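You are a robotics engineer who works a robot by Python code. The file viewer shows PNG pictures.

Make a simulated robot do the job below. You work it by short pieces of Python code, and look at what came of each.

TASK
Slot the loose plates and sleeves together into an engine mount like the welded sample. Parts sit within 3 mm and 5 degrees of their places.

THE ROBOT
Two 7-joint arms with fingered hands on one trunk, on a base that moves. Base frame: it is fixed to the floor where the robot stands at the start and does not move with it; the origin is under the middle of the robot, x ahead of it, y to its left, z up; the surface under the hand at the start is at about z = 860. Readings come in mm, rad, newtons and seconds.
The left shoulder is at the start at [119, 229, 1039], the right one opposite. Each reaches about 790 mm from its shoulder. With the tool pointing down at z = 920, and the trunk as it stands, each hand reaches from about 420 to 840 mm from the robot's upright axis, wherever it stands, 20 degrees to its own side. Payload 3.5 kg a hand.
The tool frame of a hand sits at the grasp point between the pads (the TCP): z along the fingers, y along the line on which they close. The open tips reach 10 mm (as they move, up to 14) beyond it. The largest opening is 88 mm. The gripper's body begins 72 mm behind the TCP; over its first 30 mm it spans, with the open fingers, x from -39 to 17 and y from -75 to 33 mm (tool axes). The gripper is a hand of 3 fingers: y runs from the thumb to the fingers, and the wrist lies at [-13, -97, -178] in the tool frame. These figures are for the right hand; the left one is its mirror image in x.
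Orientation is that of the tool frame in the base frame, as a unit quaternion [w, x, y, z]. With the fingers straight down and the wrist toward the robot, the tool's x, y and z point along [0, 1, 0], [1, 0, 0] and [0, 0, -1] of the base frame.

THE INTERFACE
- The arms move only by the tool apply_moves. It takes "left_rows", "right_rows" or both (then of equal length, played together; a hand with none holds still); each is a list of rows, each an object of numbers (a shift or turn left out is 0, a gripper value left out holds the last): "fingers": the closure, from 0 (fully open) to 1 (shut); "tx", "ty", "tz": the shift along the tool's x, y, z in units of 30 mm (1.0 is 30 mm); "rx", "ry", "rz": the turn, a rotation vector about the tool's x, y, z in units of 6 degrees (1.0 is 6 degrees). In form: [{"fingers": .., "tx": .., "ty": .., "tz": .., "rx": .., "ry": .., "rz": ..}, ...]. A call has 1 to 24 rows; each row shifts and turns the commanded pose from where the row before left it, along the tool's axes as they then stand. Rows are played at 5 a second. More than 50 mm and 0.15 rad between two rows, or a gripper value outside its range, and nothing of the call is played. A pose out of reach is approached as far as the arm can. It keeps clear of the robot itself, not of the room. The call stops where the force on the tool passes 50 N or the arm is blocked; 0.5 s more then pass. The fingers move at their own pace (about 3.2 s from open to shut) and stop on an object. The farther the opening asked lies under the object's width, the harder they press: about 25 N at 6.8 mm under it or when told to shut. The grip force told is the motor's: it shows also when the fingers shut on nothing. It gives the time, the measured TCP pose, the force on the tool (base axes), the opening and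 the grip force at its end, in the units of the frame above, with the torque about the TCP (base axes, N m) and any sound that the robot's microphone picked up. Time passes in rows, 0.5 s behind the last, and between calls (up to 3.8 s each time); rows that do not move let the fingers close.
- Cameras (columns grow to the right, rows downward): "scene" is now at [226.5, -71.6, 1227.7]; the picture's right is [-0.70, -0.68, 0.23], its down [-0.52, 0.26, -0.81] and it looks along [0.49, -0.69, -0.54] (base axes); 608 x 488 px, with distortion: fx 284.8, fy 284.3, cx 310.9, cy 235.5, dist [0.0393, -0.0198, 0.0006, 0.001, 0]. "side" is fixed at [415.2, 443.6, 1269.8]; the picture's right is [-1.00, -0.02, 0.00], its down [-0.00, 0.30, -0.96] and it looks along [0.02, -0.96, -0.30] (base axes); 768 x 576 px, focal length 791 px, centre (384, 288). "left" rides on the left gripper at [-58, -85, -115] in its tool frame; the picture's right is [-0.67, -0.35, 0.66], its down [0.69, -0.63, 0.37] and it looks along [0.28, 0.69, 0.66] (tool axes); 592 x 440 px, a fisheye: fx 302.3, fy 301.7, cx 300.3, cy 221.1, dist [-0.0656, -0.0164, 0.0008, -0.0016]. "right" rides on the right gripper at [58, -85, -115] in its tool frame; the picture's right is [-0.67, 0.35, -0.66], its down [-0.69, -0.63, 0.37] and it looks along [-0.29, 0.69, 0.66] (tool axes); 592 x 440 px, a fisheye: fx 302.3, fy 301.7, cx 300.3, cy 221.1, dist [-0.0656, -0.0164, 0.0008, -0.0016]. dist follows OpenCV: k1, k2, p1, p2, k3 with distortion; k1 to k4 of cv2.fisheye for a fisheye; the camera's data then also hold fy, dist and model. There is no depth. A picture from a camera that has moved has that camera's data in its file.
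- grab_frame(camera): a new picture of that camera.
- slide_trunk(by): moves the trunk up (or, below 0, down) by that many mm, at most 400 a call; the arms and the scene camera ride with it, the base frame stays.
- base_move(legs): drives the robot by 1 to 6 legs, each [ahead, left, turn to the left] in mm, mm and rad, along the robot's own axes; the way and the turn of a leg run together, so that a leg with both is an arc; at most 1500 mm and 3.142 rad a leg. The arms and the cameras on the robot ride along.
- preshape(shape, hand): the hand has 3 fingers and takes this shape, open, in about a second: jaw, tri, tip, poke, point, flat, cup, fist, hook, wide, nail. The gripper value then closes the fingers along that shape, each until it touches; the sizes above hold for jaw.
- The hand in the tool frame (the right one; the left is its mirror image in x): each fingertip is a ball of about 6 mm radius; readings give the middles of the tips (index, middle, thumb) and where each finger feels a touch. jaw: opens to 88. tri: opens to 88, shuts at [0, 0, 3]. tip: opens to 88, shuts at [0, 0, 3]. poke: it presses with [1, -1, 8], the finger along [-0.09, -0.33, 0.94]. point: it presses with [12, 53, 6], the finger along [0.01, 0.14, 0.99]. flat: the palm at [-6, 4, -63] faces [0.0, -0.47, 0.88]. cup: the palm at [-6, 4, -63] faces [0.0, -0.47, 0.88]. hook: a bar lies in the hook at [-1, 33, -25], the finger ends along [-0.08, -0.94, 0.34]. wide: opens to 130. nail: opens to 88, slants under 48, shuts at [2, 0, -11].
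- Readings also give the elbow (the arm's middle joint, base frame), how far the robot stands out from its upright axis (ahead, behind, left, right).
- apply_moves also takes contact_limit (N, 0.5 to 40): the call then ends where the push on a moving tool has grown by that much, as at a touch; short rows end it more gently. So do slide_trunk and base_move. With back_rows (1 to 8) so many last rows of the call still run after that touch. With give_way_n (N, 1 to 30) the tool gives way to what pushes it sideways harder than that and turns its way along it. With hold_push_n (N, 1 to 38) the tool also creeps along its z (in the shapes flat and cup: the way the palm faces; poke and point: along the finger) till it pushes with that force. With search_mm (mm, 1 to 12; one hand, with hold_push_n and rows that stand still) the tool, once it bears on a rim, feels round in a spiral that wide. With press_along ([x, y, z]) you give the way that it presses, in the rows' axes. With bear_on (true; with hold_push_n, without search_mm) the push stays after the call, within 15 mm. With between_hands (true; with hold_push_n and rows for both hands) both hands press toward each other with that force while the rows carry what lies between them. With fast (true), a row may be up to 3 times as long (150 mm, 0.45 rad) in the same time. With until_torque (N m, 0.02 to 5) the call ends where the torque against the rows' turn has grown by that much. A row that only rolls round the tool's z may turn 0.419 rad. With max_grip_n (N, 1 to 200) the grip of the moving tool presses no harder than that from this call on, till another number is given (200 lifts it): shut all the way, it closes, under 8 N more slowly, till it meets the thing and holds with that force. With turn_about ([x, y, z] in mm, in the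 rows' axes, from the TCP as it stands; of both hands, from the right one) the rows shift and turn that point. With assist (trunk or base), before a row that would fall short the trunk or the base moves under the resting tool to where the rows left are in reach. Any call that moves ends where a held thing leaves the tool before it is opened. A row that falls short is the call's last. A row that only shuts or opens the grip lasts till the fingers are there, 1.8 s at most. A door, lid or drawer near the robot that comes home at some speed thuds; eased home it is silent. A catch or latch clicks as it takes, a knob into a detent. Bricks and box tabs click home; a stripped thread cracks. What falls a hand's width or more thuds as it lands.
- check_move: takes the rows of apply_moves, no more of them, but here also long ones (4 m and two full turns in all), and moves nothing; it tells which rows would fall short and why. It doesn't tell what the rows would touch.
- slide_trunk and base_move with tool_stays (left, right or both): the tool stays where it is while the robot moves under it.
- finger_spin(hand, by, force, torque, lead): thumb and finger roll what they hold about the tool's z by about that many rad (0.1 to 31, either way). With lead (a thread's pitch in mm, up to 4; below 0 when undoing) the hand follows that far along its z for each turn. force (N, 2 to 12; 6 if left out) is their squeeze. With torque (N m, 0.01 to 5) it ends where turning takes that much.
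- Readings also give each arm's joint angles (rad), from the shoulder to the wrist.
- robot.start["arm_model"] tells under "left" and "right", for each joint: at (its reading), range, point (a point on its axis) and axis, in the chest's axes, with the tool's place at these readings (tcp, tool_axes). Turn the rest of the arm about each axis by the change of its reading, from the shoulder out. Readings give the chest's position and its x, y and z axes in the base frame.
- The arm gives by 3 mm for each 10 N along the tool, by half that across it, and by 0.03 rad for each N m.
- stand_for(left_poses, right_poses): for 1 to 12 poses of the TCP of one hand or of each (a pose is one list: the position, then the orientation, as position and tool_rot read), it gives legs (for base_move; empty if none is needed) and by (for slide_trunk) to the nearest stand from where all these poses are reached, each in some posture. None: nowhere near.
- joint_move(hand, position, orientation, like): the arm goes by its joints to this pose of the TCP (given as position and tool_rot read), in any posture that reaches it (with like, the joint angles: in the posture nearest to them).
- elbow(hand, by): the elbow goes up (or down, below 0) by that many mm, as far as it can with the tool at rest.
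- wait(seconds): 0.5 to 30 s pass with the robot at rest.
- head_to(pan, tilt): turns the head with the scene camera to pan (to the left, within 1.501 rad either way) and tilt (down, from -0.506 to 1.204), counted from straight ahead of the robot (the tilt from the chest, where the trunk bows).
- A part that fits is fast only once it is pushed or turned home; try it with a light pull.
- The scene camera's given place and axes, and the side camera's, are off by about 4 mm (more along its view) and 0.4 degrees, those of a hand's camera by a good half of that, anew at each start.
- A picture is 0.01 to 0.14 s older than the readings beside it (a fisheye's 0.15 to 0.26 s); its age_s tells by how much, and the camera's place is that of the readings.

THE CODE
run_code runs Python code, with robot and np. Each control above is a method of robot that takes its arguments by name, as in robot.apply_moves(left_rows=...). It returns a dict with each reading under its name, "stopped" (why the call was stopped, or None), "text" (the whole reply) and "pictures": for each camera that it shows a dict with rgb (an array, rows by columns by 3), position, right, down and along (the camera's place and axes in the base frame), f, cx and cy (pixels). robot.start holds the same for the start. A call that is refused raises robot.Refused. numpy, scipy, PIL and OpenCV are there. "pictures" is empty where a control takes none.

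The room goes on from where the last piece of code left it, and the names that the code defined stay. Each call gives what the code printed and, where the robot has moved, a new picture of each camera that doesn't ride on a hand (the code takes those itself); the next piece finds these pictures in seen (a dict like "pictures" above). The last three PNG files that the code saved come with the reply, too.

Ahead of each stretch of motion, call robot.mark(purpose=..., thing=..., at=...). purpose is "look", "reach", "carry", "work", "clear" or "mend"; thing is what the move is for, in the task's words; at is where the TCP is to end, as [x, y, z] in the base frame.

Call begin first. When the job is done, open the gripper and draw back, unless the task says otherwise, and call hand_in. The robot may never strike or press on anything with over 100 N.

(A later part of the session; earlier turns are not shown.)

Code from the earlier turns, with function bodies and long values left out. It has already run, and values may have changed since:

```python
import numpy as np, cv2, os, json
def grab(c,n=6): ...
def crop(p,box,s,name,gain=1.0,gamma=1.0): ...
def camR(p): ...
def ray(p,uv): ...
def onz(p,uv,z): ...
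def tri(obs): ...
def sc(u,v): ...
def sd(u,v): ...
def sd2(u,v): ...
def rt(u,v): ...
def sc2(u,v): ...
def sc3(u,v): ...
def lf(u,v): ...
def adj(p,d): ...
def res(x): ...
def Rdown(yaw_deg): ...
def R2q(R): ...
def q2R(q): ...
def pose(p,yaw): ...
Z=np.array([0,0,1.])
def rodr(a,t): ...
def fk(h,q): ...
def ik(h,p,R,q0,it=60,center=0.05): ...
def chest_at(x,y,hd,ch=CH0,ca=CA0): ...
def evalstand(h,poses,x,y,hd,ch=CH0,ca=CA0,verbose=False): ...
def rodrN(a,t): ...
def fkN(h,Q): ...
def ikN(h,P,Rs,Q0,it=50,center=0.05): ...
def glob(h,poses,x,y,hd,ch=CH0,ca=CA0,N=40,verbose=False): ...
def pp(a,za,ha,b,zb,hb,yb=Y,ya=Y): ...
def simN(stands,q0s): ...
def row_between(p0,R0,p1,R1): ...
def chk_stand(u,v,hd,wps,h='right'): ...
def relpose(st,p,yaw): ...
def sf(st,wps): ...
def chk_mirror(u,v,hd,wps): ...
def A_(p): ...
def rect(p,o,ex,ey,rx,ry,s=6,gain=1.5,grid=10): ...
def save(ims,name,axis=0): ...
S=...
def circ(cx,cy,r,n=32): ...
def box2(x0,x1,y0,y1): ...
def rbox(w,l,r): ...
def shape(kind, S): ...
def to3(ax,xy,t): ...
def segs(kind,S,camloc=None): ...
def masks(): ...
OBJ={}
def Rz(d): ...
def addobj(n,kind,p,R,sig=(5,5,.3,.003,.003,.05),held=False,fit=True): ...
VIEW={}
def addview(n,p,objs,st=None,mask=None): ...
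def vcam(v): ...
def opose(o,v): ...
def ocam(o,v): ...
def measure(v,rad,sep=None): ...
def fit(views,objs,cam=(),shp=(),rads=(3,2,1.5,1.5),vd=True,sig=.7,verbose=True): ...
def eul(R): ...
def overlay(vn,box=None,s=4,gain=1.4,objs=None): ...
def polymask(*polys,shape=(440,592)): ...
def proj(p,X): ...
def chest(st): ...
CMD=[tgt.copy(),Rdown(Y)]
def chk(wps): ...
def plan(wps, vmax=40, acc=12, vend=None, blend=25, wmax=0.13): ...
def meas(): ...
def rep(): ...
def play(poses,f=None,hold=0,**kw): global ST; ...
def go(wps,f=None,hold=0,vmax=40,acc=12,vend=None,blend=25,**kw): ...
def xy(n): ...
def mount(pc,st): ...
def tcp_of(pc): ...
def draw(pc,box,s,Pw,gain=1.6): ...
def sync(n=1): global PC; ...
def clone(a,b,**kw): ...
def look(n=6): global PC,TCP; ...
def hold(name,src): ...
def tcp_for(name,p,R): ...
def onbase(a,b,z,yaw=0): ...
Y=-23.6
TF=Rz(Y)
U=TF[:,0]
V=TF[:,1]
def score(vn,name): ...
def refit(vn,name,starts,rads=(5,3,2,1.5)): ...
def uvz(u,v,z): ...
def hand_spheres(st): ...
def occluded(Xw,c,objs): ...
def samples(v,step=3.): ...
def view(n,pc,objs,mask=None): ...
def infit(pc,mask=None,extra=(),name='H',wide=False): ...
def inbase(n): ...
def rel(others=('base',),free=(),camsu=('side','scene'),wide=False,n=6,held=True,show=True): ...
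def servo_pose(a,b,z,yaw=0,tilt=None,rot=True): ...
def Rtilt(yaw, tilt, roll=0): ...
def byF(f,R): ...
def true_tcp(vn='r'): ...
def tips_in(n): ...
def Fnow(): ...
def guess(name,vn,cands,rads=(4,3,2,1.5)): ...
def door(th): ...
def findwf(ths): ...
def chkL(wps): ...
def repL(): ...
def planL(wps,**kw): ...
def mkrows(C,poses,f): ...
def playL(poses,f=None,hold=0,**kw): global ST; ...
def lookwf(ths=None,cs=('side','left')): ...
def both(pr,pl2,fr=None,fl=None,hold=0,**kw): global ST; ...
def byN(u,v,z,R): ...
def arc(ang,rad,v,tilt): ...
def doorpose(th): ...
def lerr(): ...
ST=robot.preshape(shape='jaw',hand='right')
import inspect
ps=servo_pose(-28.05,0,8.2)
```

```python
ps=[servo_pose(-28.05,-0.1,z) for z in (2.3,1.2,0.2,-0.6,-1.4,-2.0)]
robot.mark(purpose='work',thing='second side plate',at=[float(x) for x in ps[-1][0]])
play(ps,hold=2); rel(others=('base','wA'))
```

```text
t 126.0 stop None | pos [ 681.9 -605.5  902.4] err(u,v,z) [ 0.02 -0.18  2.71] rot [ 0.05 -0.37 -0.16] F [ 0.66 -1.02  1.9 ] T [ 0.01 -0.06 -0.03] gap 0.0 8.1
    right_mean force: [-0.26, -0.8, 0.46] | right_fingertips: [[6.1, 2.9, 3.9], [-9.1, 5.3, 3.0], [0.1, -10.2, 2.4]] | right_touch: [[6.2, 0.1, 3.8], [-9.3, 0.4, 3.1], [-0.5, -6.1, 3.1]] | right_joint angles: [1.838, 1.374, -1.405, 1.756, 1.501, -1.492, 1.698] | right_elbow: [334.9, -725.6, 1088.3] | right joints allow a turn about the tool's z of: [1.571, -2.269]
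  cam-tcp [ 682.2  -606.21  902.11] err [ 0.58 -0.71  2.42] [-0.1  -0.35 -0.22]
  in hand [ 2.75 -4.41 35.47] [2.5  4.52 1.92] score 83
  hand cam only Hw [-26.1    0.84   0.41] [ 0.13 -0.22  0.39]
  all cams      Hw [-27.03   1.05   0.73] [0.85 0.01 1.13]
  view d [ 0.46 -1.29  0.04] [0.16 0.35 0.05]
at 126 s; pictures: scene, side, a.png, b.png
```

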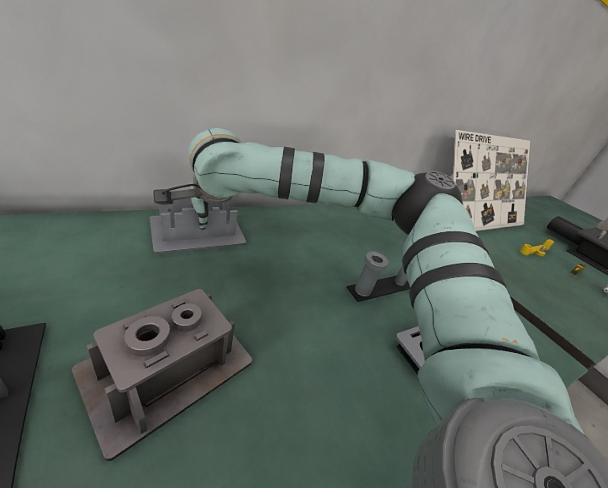

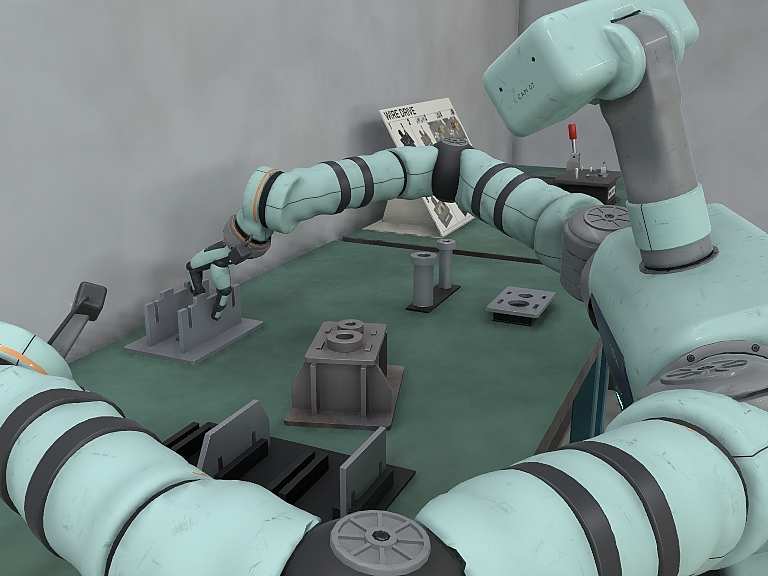

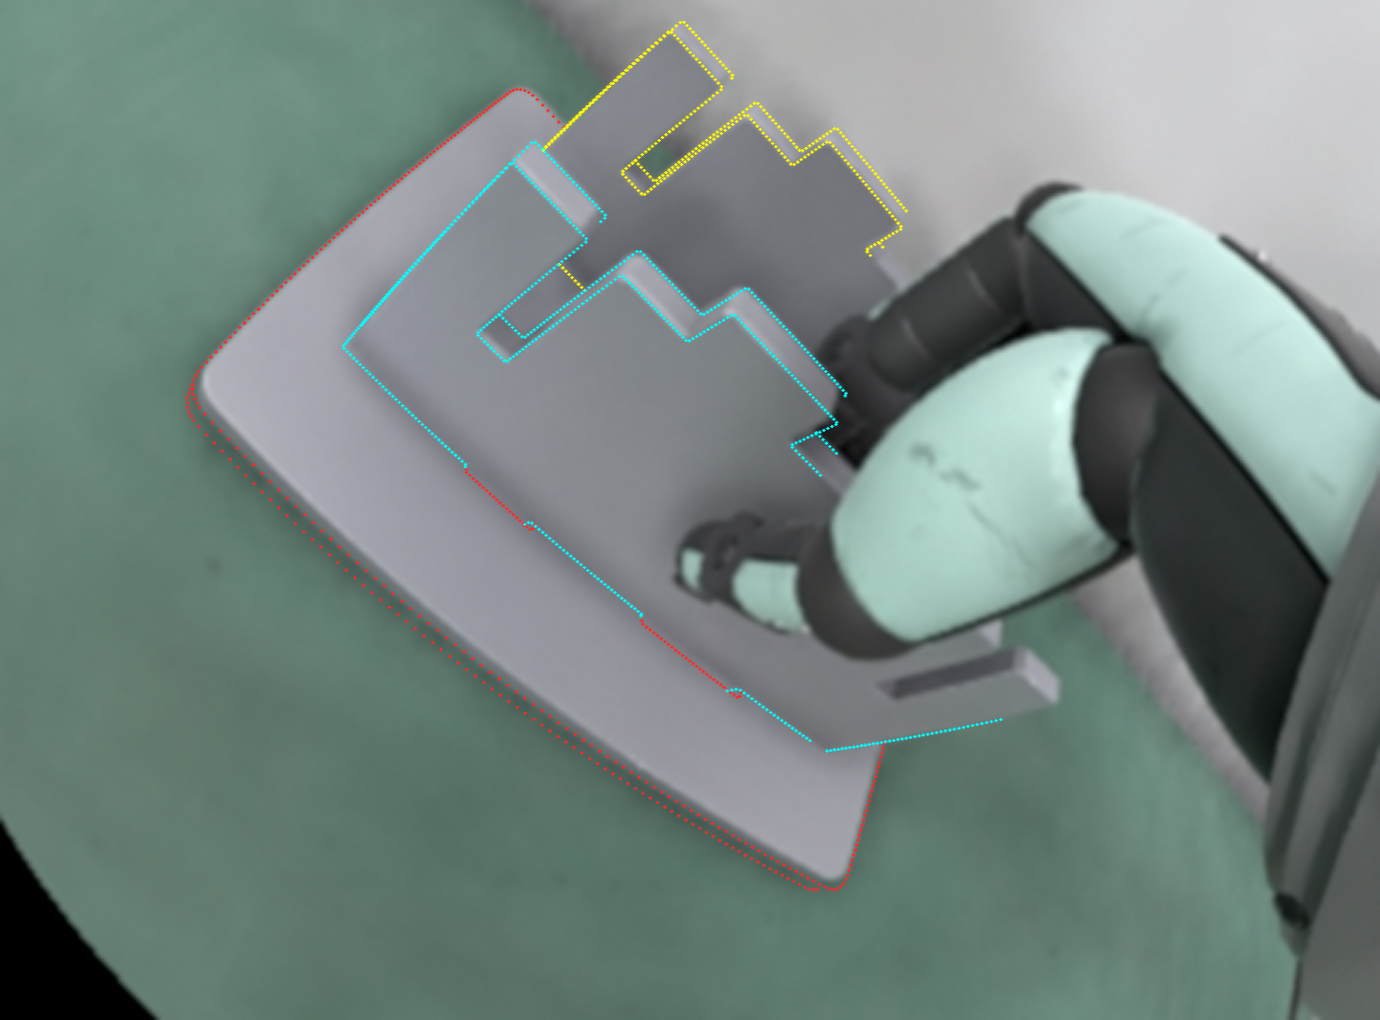

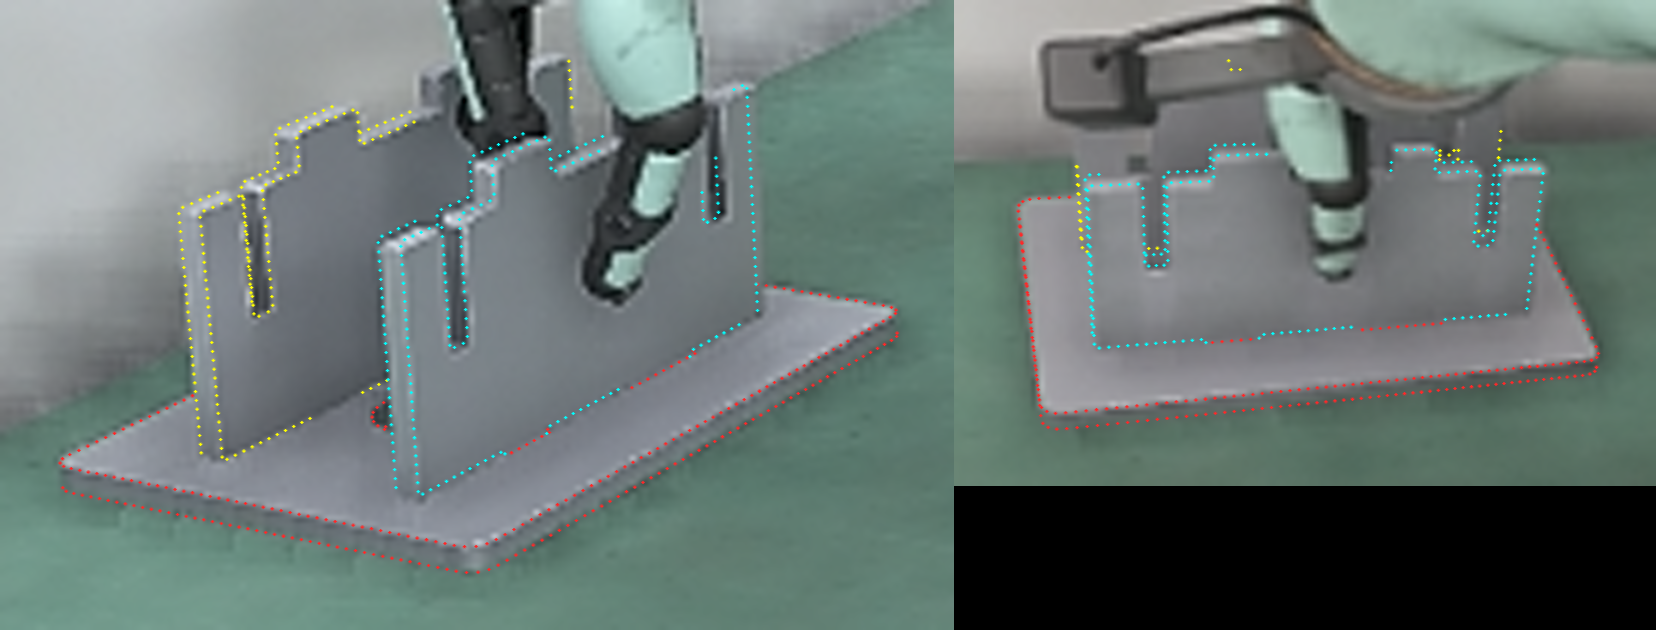

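```python
addobj('wB','wall',*onbase(-28.05,0,0),(.5,.5,.3,.02,.02,.01))
p0,R0=CMD[0].copy(),CMD[1].copy()
g=OBJ['gus']; print(g['p'],eul(g['R']))
hov=np.r_[g['p'][:2],945]+U*1.0+V*1.0
wps=[(p0+Z*58,R0),(p0+Z*75-U*40+V*60,Y),(hov+Z*25,Y),(hov,Y)]
print(chk(wps))
robot.mark(purpose='clear',thing='second side plate',at=[float(x) for x in p0+Z*58])
play([(p0+Z*1.5,R0)],f=0.68,hold=3)
print(ST['right_fingertips'] if 'right_fingertips' in ST else '')
```

```text
[ 575.32 -245.04  863.8 ] [  0.01   0.05 -23.54]
every row is in reach
t 127.3 stop None | pos [ 681.5 -605.8  901.3] err(u,v,z) [-0.22 -0.62  0.11] rot [ 0.02 -0.21 -0.16] F [0.01 0.22 0.9 ] T [-0.03  0.01  0.  ] gap 25.9 0.0
    right_mean force: [-0.13, 0.31, 0.67] | right_fingertips: [[5.1, 18.3, 4.4], [-9.2, 19.5, 3.6], [-0.1, -21.7, 1.9]] | right_joint angles: [1.836, 1.375, -1.405, 1.758, 1.499, -1.491, 1.698] | right_elbow: [332.8, -725.9, 1087.6] | right joints allow a turn about the tool's z of: [1.571, -2.269]
[[5.1, 18.3, 4.4], [-9.2, 19.5, 3.6], [-0.1, -21.7, 1.9]]
at 127 s; pictures: scene, side
```

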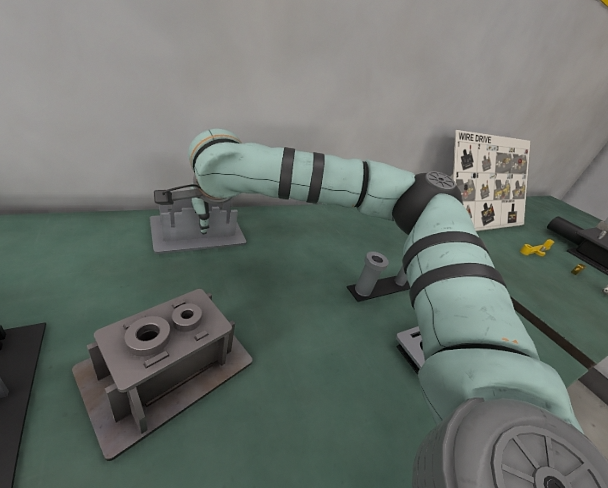

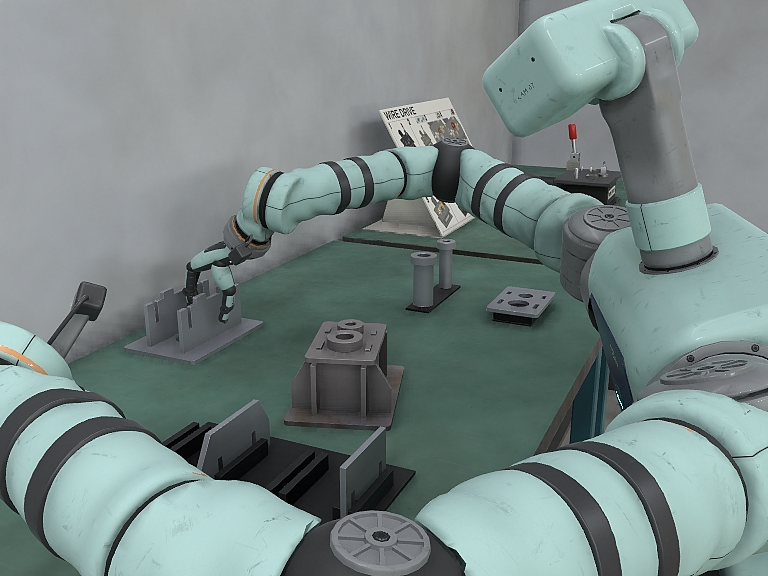

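```python
P=plan(wps,36,8,5,20)
k=next(i for i,(p,R) in enumerate(P) if p[2]>p0[2]+52)
print(len(P),k,[np.round(p@TF) for p,R in P[:8]])
robot.mark(purpose='reach',thing='gusset cross plate',at=[float(x) for x in np.r_[hov[:2],901]])
play(P,f={k+2:0.58},hold=2)
p=look(); view('r',p,['gus','plain','r2','r3']); 
for n in ('gus',):
    OBJ[n]['p0']=OBJ[n]['p'].copy(); OBJ[n]['R0']=OBJ[n]['R'].copy()
print(OBJ['gus']['sig'] if 'sig' in OBJ['gus'] else OBJ['gus'].keys())
fit(['r'],['gus'],rads=(5,3,2,1.5),verbose=False); print(OBJ['gus']['p'],eul(OBJ['gus']['R']),VIEW['r']['d'])
save(overlay('r',(0,40,592,440),2),'a.png')
```

```text
18 3 [array([ 867., -282.,  909.]), array([ 867., -282.,  924.]), array([ 867., -281.,  947.]), array([ 854., -261.,  963.]), array([ 835., -234.,  971.]), array([ 814., -207.,  974.]), array([ 792., -181.,  974.]), array([ 769., -156.,  973.])]
t 132.0 stop None | pos [ 576.1 -244.9  945.2] err(u,v,z) [-0.34 -0.56  0.2 ] rot [-0.22 -0.13  0.19] F [ 0.17  0.62 -1.1 ] T [ 0.03 -0.03 -0.01] gap 35.7 0.1
    right_mean force: [-0.22, -0.14, 0.27] | right_fingertips: [[4.4, 23.7, 4.0], [-9.9, 23.9, 2.9], [-0.1, -25.1, 2.7]] | right_joint angles: [2.375, 0.588, -1.573, 1.744, 2.075, -1.916, 2.58] | right_elbow: [424.4, -495.9, 1173.4] | right joints allow a turn about the tool's z of: [0.873, -2.793]
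  cam-tcp [ 575.43 -245.04  945.72] err [-0.89 -0.96  0.72] [-0.1  -0.08  0.17]
[5.   5.   1.   0.02 0.02 0.05]
[ 575.41 -245.16  864.76] [  0.4   -0.36 -23.28] [-0.16  0.09  0.16  0.    0.    0.  ]
at 132 s; pictures: scene, side, a.png
```

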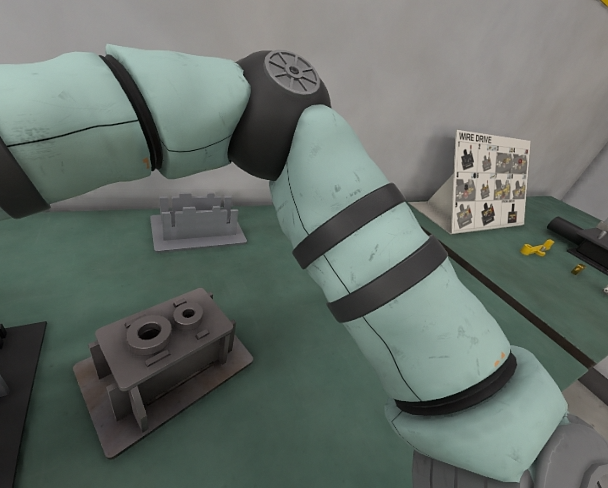

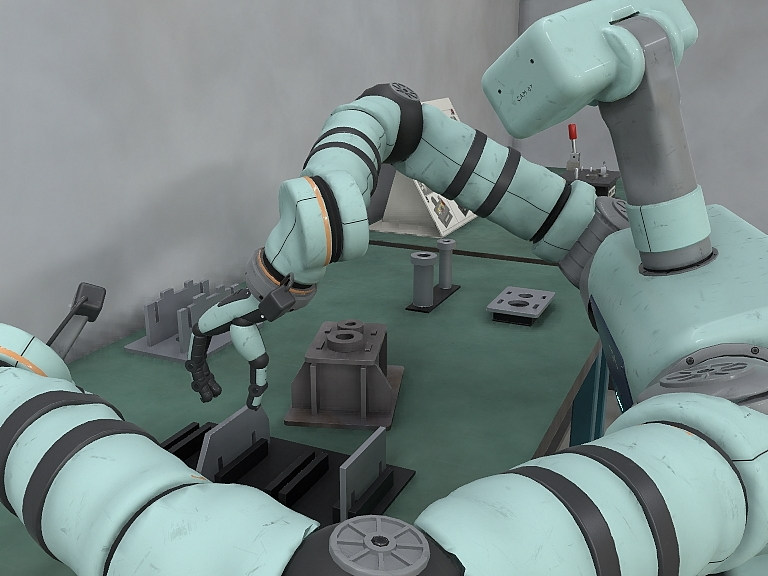

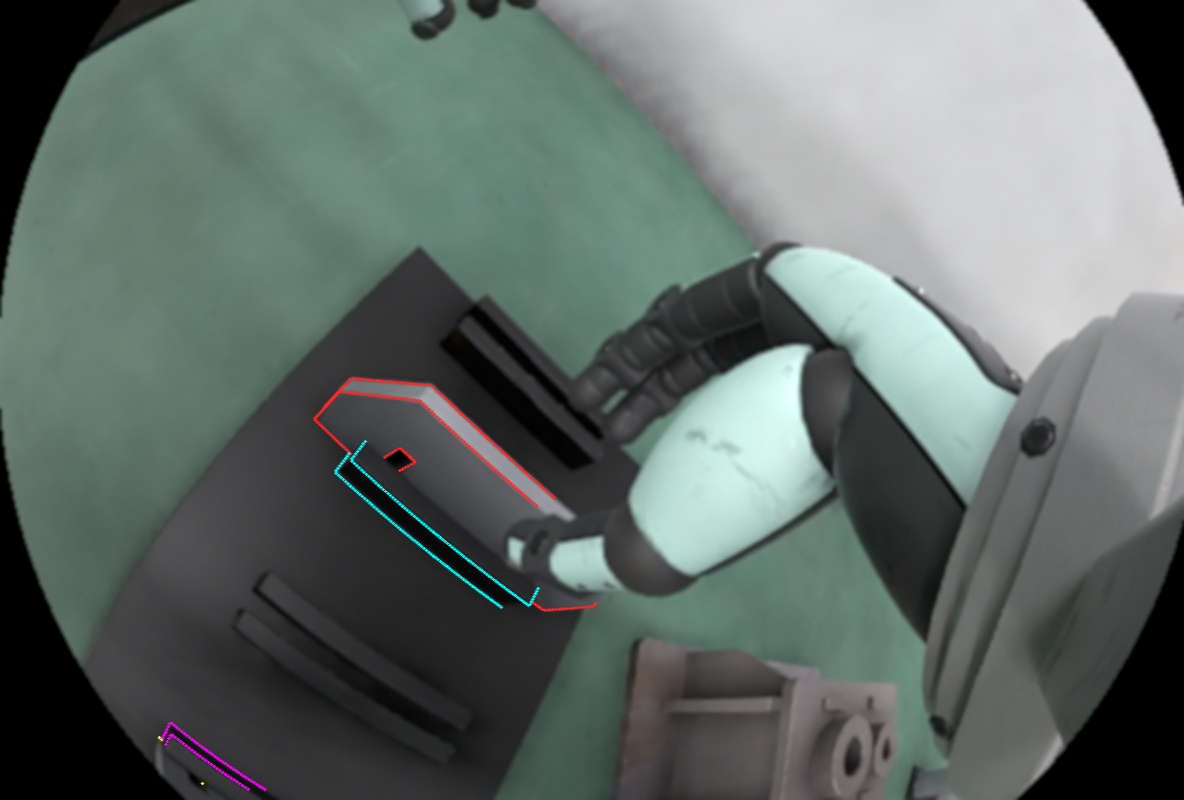

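```python
g=OBJ['gus']
pg=np.r_[g['p'][:2],904.5]+U*1.2+V*1.5
go([(pg,Y)],vmax=10,acc=4,vend=3)
play([],f=1.0,hold=9,max_grip_n=8)
p=look(); view('r',p,['gus','r2']); fit(['r'],['gus'],rads=(5,3,2,1.5),verbose=False); print(OBJ['gus']['p'],eul(OBJ['gus']['R']))
hold('H','gus'); print(OBJ['H']['p'])
save(overlay('r',(40,100,500,440),3),'a.png')
```

```text
t 133.9 stop None | pos [ 575.3 -243.9  903.9] err(u,v,z) [-1.8  -0.39 -0.6 ] rot [-0.22 -0.13  0.19] F [-1.29  0.2  -0.1 ] T [ 0.    0.   -0.02] gap 35.7 0.1
    right_fingertips: [[4.4, 23.7, 4.0], [-9.9, 23.9, 2.9], [-0.1, -25.1, 2.7]] | right_joint angles: [2.314, 0.56, -1.611, 1.778, 1.983, -1.869, 2.627] | right_elbow: [434.4, -495.1, 1158.9] | right joints allow a turn about the tool's z of: [0.873, -2.967]
t 137.2 stop None | pos [ 575.5 -244.   903.9] err(u,v,z) [-1.58 -0.4  -0.6 ] rot [-0.22 -0.13  0.09] F [ 0.98 -0.01 -0.6 ] T [-0.01 -0.   -0.01] gap 0.3 8.1
    right_mean force: [0.27, -0.04, 0.23] | right_fingertips: [[4.3, 5.5, 4.0], [-9.8, 5.9, 3.1], [0.3, -9.8, 2.7]] | right_touch: [[4.7, 0.6, 3.7], [-9.4, 1.3, 2.7], [-0.4, -4.5, 3.2]] | right_joint angles: [2.316, 0.56, -1.611, 1.778, 1.983, -1.869, 2.627] | right_elbow: [434.4, -495.1, 1158.9] | right joints allow a turn about the tool's z of: [0.873, -2.967]
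  cam-tcp [ 574.86 -244.65  905.79] err [-1.9  -1.25  1.29] [-0.09 -0.07  0.13]
[ 574.46 -243.4   865.14] [  0.71  -1.7  -23.14]
[ 1.04 -0.91 40.65]
at 137 s; pictures: scene, side, a.png
```

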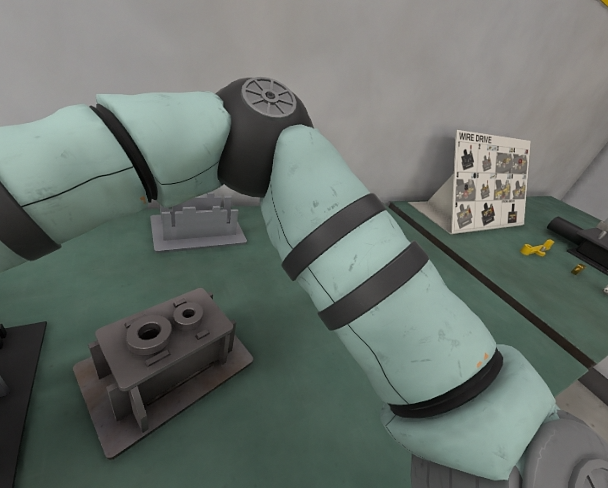

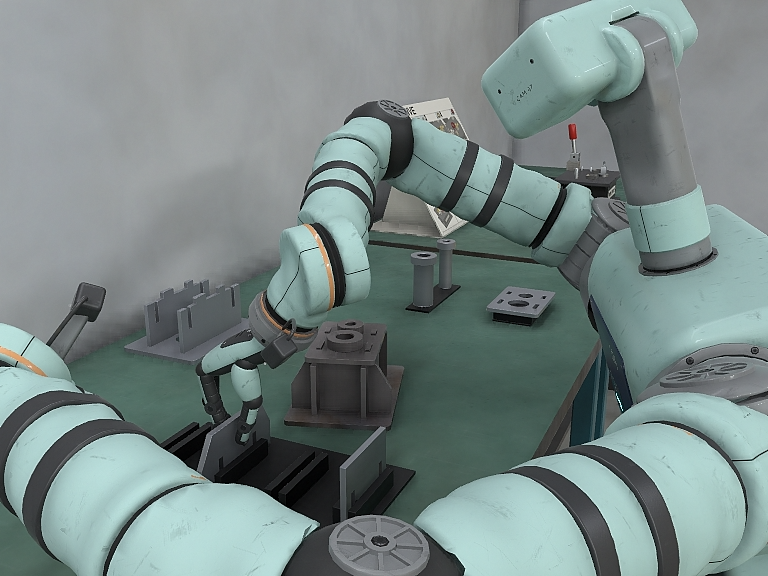

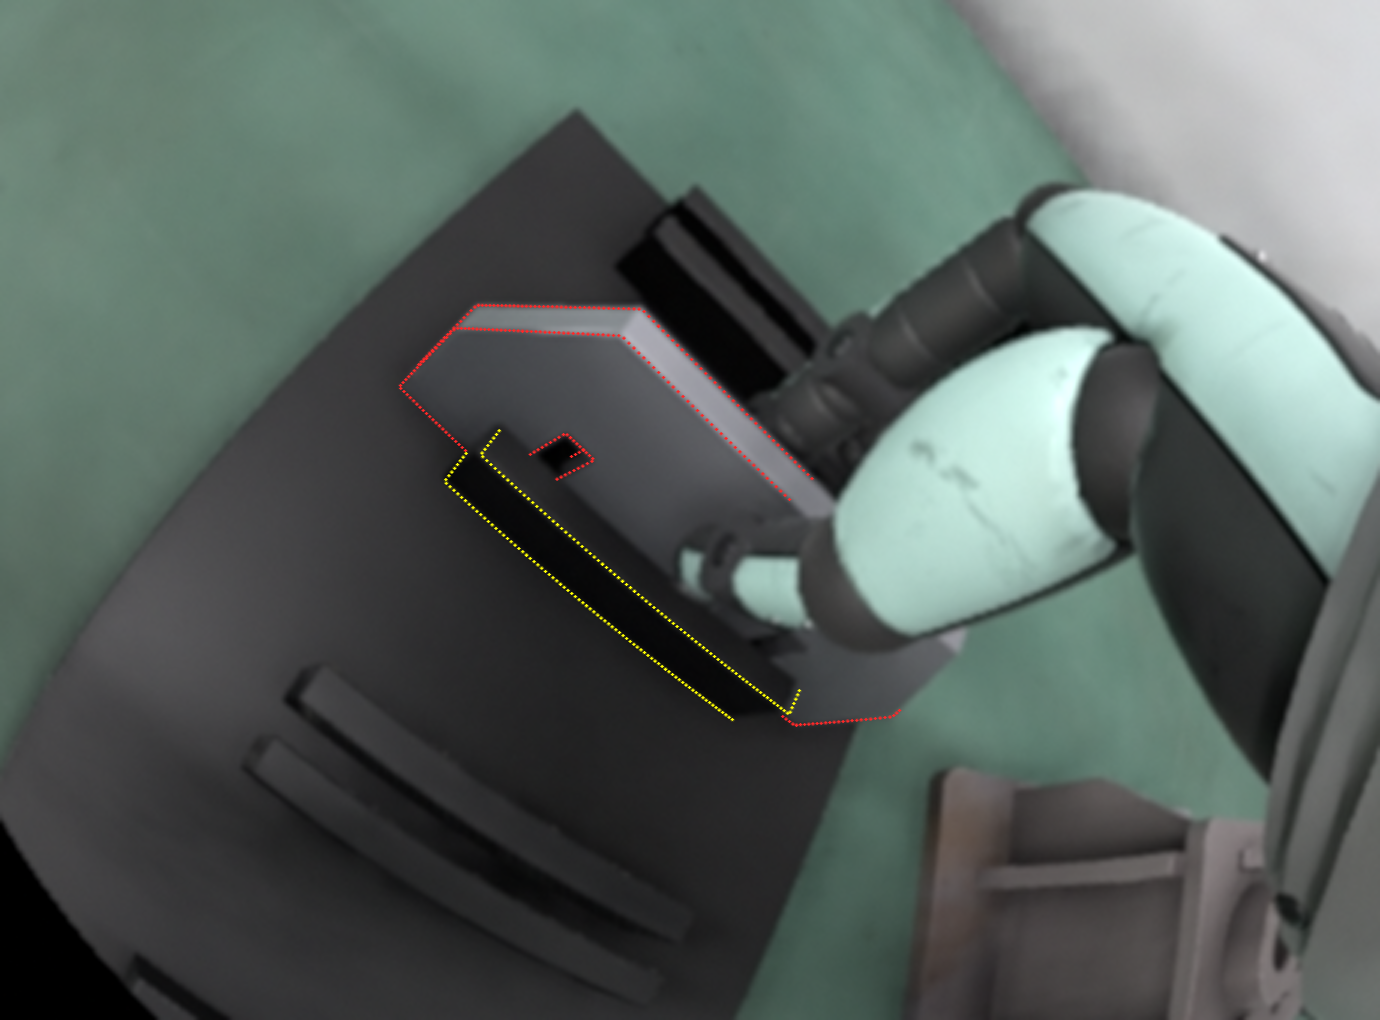

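```python
pt,Rt=tcp_for('H',*onbase(0,50,0,90)); print(pt,eul(Rt@Rdown(0).T))
robot.mark(purpose='carry',thing='gusset cross plate',at=[float(x) for x in pt])
go([(CMD[0]+Z*32,Y)],vmax=8,acc=2.5,vend=4,hold=2)
p=look(); infit(p,extra=['r2'],wide=True); save(overlay('r',(40,100,500,440),3),'a.png')
```

```text
[ 727.01 -567.18  906.88] [-0.81  1.63 66.06]
t 138.9 stop None | pos [ 575.6 -245.   937.9] err(u,v,z) [-1.09 -1.28  1.4 ] rot [-0.22 -0.13  0.19] F [ 0.33  0.25 -2.6 ] T [-0.01 -0.    0.01] gap 0.2 8.2
    right_mean force: [0.47, -0.25, -2.53] | right_fingertips: [[4.6, 3.5, 3.3], [-9.8, 5.9, 3.1], [0.3, -9.8, 2.7]] | right_touch: [[5.4, 1.4, 4.4], [-8.8, 2.0, 3.1], [0.1, -4.6, 3.6]] | right_joint angles: [2.372, 0.585, -1.588, 1.751, 2.058, -1.894, 2.583] | right_elbow: [425.7, -494.7, 1175.5] | right joints allow a turn about the tool's z of: [0.873, -2.793]
  cam-tcp [ 574.93 -244.51  936.97] err [-1.9  -1.1   0.47] [-0.14 -0.02  0.13]
  in hand [ 1.57 -4.02 36.86] [ 1.23 -0.87  3.49] score 110
at 139 s; pictures: scene, side, a.png
```

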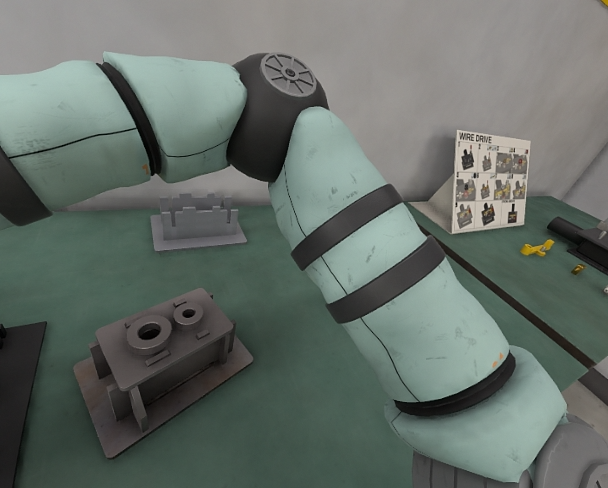

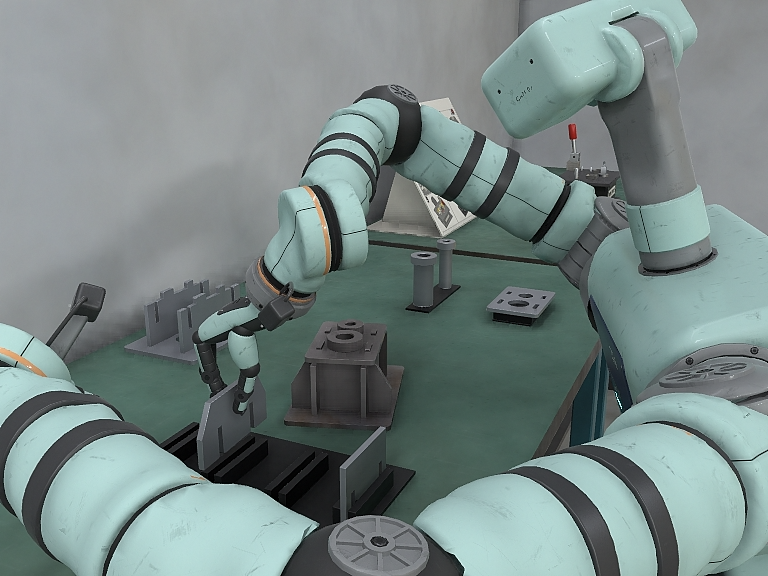

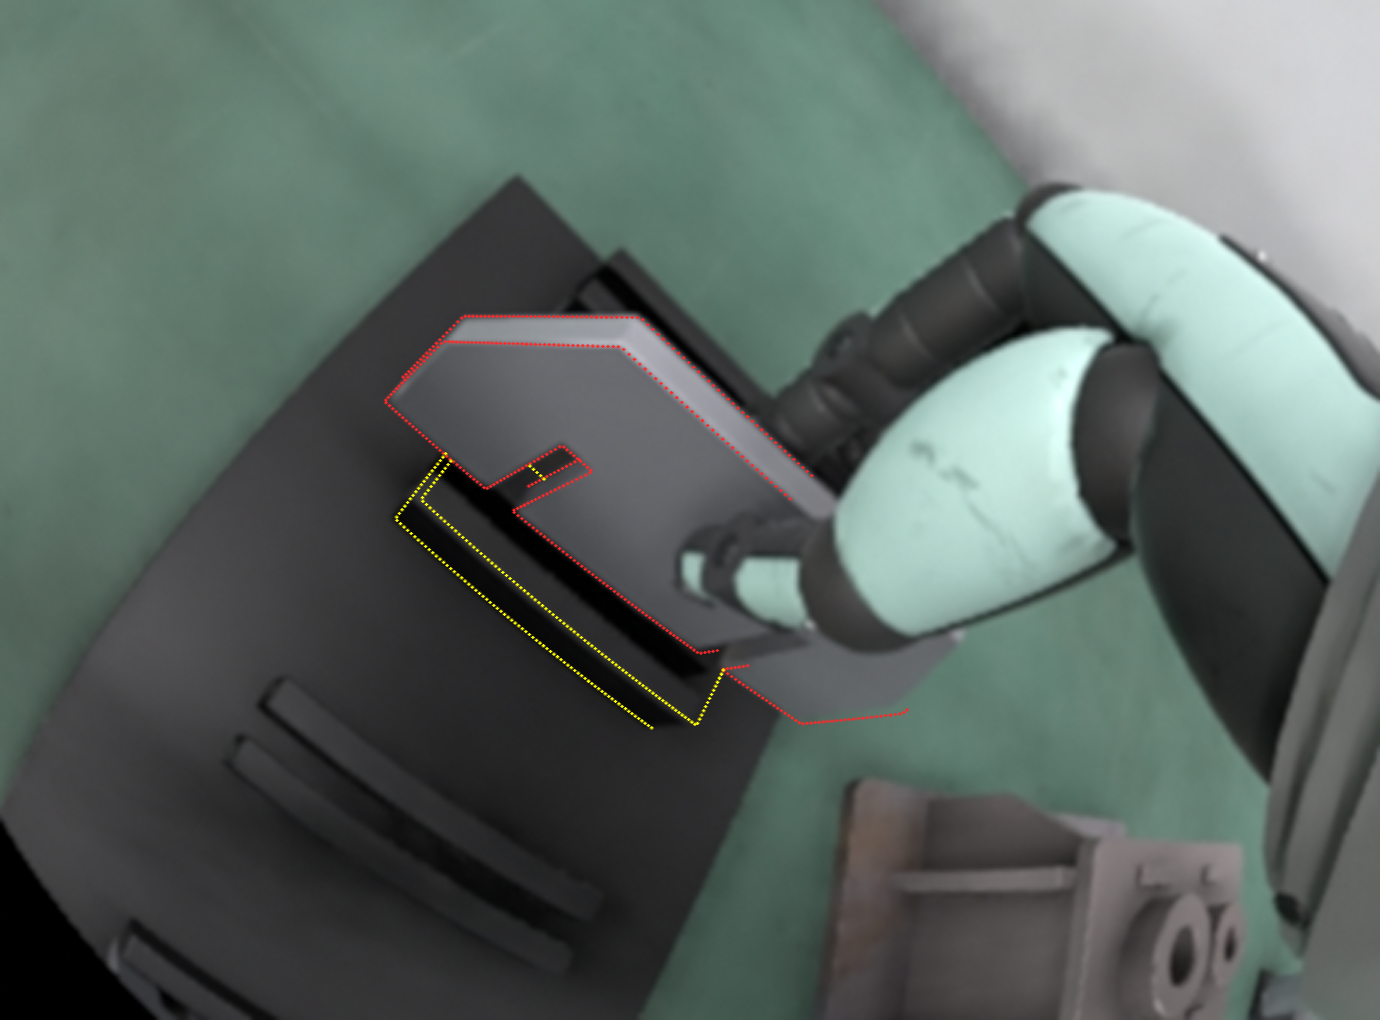

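```python
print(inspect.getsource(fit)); 
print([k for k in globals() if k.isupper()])
for k in ('PAR','DIM','G','GEO'):
    if k in globals(): print(k,globals()[k])
pt,Rt=tcp_for('H',*onbase(0,50,80,90)); print(pt,eul(Rt@Rdown(0).T))
c=CMD[0].copy()
wps=[(c+Z*35+U*25-V*10,Y+5),(pt+Z*12-U*25+V*22,Y+82),(pt,Rdown(Y+86.5))]
print(chk(wps))
```

```text
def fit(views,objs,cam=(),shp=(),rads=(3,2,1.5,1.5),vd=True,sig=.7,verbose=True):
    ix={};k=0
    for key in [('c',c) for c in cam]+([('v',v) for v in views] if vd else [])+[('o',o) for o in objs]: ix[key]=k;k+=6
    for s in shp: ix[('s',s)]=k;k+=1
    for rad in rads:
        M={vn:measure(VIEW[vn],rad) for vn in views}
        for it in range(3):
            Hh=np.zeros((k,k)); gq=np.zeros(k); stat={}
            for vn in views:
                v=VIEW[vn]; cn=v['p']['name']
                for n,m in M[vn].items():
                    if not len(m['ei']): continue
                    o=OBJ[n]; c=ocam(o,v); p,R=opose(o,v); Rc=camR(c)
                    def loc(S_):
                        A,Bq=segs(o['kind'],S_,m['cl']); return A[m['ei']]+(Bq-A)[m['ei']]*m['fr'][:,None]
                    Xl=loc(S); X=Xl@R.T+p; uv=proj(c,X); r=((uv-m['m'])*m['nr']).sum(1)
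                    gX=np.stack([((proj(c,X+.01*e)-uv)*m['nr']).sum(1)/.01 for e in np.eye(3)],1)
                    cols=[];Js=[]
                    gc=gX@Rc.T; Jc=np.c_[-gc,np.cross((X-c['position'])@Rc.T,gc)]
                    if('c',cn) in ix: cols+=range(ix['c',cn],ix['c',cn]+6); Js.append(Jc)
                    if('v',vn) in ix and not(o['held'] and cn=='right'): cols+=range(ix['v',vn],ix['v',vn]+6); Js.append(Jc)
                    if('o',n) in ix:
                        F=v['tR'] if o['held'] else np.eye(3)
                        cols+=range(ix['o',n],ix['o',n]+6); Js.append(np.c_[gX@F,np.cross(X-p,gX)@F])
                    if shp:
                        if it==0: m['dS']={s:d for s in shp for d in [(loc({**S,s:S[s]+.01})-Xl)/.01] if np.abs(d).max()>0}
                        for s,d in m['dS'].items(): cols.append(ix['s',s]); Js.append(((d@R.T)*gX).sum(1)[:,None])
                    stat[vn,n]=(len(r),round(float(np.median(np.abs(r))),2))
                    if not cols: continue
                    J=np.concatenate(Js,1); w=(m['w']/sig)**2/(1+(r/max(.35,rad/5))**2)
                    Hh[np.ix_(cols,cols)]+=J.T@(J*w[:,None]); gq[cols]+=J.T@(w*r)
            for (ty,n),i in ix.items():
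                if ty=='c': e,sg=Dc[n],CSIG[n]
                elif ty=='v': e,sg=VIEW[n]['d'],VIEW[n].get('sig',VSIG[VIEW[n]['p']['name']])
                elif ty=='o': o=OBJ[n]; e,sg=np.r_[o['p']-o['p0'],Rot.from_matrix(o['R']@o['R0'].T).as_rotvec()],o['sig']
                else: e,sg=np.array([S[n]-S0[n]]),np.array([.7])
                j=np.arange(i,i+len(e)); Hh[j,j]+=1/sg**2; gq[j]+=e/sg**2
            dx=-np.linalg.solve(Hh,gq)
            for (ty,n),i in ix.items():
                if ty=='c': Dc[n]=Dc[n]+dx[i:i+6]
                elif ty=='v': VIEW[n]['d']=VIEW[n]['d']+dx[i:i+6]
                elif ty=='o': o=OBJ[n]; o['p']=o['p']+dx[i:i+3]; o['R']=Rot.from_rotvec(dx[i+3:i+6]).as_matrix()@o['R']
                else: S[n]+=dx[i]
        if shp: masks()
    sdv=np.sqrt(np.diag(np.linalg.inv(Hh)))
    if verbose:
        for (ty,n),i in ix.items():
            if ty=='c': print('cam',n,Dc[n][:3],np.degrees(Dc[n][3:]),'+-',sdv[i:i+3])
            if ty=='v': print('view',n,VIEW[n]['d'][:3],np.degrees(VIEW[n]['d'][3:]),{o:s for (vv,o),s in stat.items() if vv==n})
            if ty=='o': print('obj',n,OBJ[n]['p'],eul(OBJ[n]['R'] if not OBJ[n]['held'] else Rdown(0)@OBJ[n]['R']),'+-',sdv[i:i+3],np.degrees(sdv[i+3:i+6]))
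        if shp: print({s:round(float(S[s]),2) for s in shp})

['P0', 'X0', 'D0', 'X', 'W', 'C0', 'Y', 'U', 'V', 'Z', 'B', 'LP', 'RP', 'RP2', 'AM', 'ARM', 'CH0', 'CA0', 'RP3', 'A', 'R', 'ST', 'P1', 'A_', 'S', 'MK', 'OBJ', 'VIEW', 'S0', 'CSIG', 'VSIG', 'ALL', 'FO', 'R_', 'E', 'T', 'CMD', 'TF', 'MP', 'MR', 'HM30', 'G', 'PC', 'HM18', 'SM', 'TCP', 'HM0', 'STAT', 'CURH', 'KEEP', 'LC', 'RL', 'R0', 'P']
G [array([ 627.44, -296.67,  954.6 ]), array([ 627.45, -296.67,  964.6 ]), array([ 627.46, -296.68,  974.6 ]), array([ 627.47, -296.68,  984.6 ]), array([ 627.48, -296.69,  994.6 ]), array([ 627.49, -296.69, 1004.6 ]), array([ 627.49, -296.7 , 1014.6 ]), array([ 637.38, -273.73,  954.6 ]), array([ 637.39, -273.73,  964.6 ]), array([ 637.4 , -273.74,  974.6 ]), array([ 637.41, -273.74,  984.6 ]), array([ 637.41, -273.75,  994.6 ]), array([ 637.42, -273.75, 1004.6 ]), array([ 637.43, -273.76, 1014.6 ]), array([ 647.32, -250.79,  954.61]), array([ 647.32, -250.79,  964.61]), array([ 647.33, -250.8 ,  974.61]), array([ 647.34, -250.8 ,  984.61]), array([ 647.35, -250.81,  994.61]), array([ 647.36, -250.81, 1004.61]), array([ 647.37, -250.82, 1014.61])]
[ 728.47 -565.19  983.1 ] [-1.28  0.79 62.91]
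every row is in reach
at 139 s; pictures: scene, side
```

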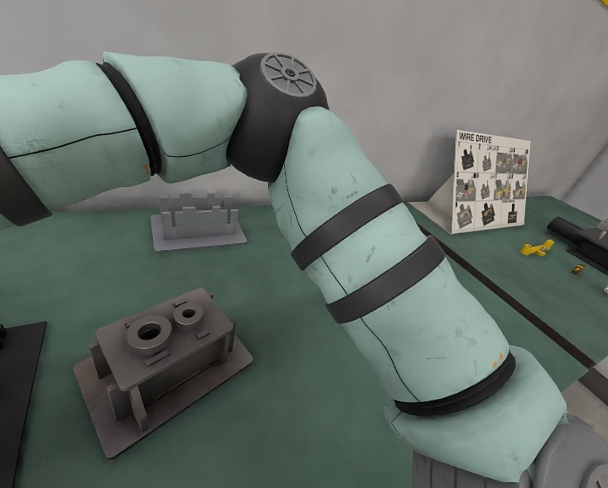

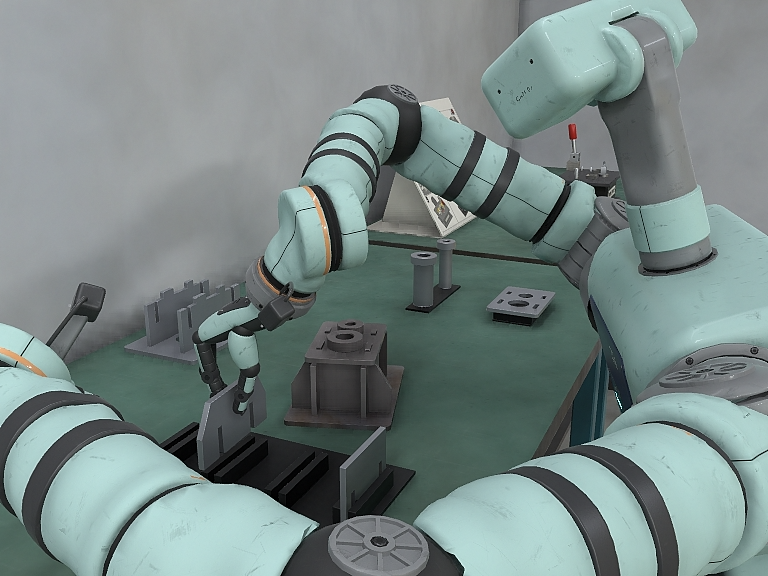

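```python
print(S)
go(wps,vmax=22,acc=4,vend=3,hold=2)
rel(others=('base','wA','wB'),wide=True)
save(overlay('r',(0,0,592,440),2),'a.png')
```

```text
{'t': np.float64(6.083773921415382), 'wl': np.float64(67.62748288380101), 'wh': np.float64(59.79051998539764), 'hs': np.float64(49.870423746031804), 'hw': np.float64(3.2193385812927464), 'hd': np.float64(29.865040694577736), 'ta0': np.float64(12.251470533970364), 'ta1': np.float64(33.769633293371385), 'tb0': np.float64(-31.920049741380915), 'tb1': np.float64(-18.082338578703798), 'th': np.float64(9.003560139898061), 'ba0': np.float64(20.000097649804413), 'ba1': np.float64(35.966206203763896), 'bb0': np.float64(-38.051179553104184), 'bb1': np.float64(-9.92697853806122), 'bh': np.float64(5.5467911988894745), 'cw': np.float64(40.775775428744026), 'ch': np.float64(59.05523161941847), 'cs': np.float64(28.11650708544832), 'csw': np.float64(3.322247285261793), 'cd': np.float64(30.261625631925437), 'gw': np.float64(56.69348453507323), 'gh': np.float64(29.978916641095005), 'gt': np.float64(39.681972310647275), 'tl': np.float64(59.82323162352956), 'tw': np.float64(39.93263893148333), 'sa': np.float64(28.036366968384453), 'sw': np.float64(3.135994187682605), 'tsa0': np.float64(11.988341670156641), 'tsa1': np.float64(34.594972545155564), 'tsb0': np.float64(-32.49999685595893), 'tsb1': np.float64(-17.461637935972092), 'hb': np.float64(20.043655185552243), 'hsm': np.float64(-21.90480306811458), 'rb': np.float64(16.22543895662739), 'rs': np.float64(11.061276279748643), 'bl': np.float64(84.89977876121908), 'bw': np.float64(59.98465768489201), 'bsa0': np.float64(19.500535757309507), 'bsa1': np.float64(36.500784449598356), 'bsb0': np.float64(-38.18133617071164), 'bsb1': np.float64(-9.49976922309727), 'bsw': np.float64(3.1296902741704664),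 'rbb': np.float64(16.2171272455799), 'rsb': np.float64(11.21570905733634), 'fb': np.float64(20.83773481357562), 'fs': np.float64(15.825981864135905), 'ob': np.float64(15.931354103214838), 'os': np.float64(10.904922790769454), 'ib': np.float64(10.257515783521386), 'is_': np.float64(6.268396515862206), 'fh': np.float64(10.777857491561189), 'sl': np.float64(70.4830852781799)}
t 145.4 stop None | pos [ 728.6 -564.6  983.6] err(u,v,z) [-0.11  0.59  0.5 ] rot [0.09 0.13 0.28] F [ 0.24  1.2  -2.2 ] T [ 0.05 -0.01 -0.02] gap 0.2 7.4
    right_mean force: [-0.02, -0.03, -2.84] | right_fingertips: [[4.6, 3.5, 3.3], [-9.8, 5.9, 3.1], [0.3, -9.8, 2.7]] | right_touch: [[5.4, 0.8, 3.7], [-9.8, 2.3, 3.1], [-0.3, -5.2, 3.4]] | right_joint angles: [1.824, 0.939, -0.815, 0.689, 2.449, -1.948, -0.316] | right_elbow: [417.7, -641.2, 1066.1] | right joints allow a turn about the tool's z of: [2.793, 0.0]
  cam-tcp [ 727.84 -564.72  984.81] err [-0.76  0.18  1.71] [0.14 0.18 0.12]
  in hand [-0.45 -8.41 33.8 ] [-1.72  1.04  2.52] score 100
  hand cam only Hw [ 0.85 46.83 84.38] [-1.51  0.81 89.04]
  all cams      Hw [ 0.82 46.63 84.72] [-1.55  0.68 89.01]
  view d [0.32 0.27 0.93] [ 0.02 -0.03 -0.08]
at 145 s; pictures: scene, side, b.png, a.png
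```

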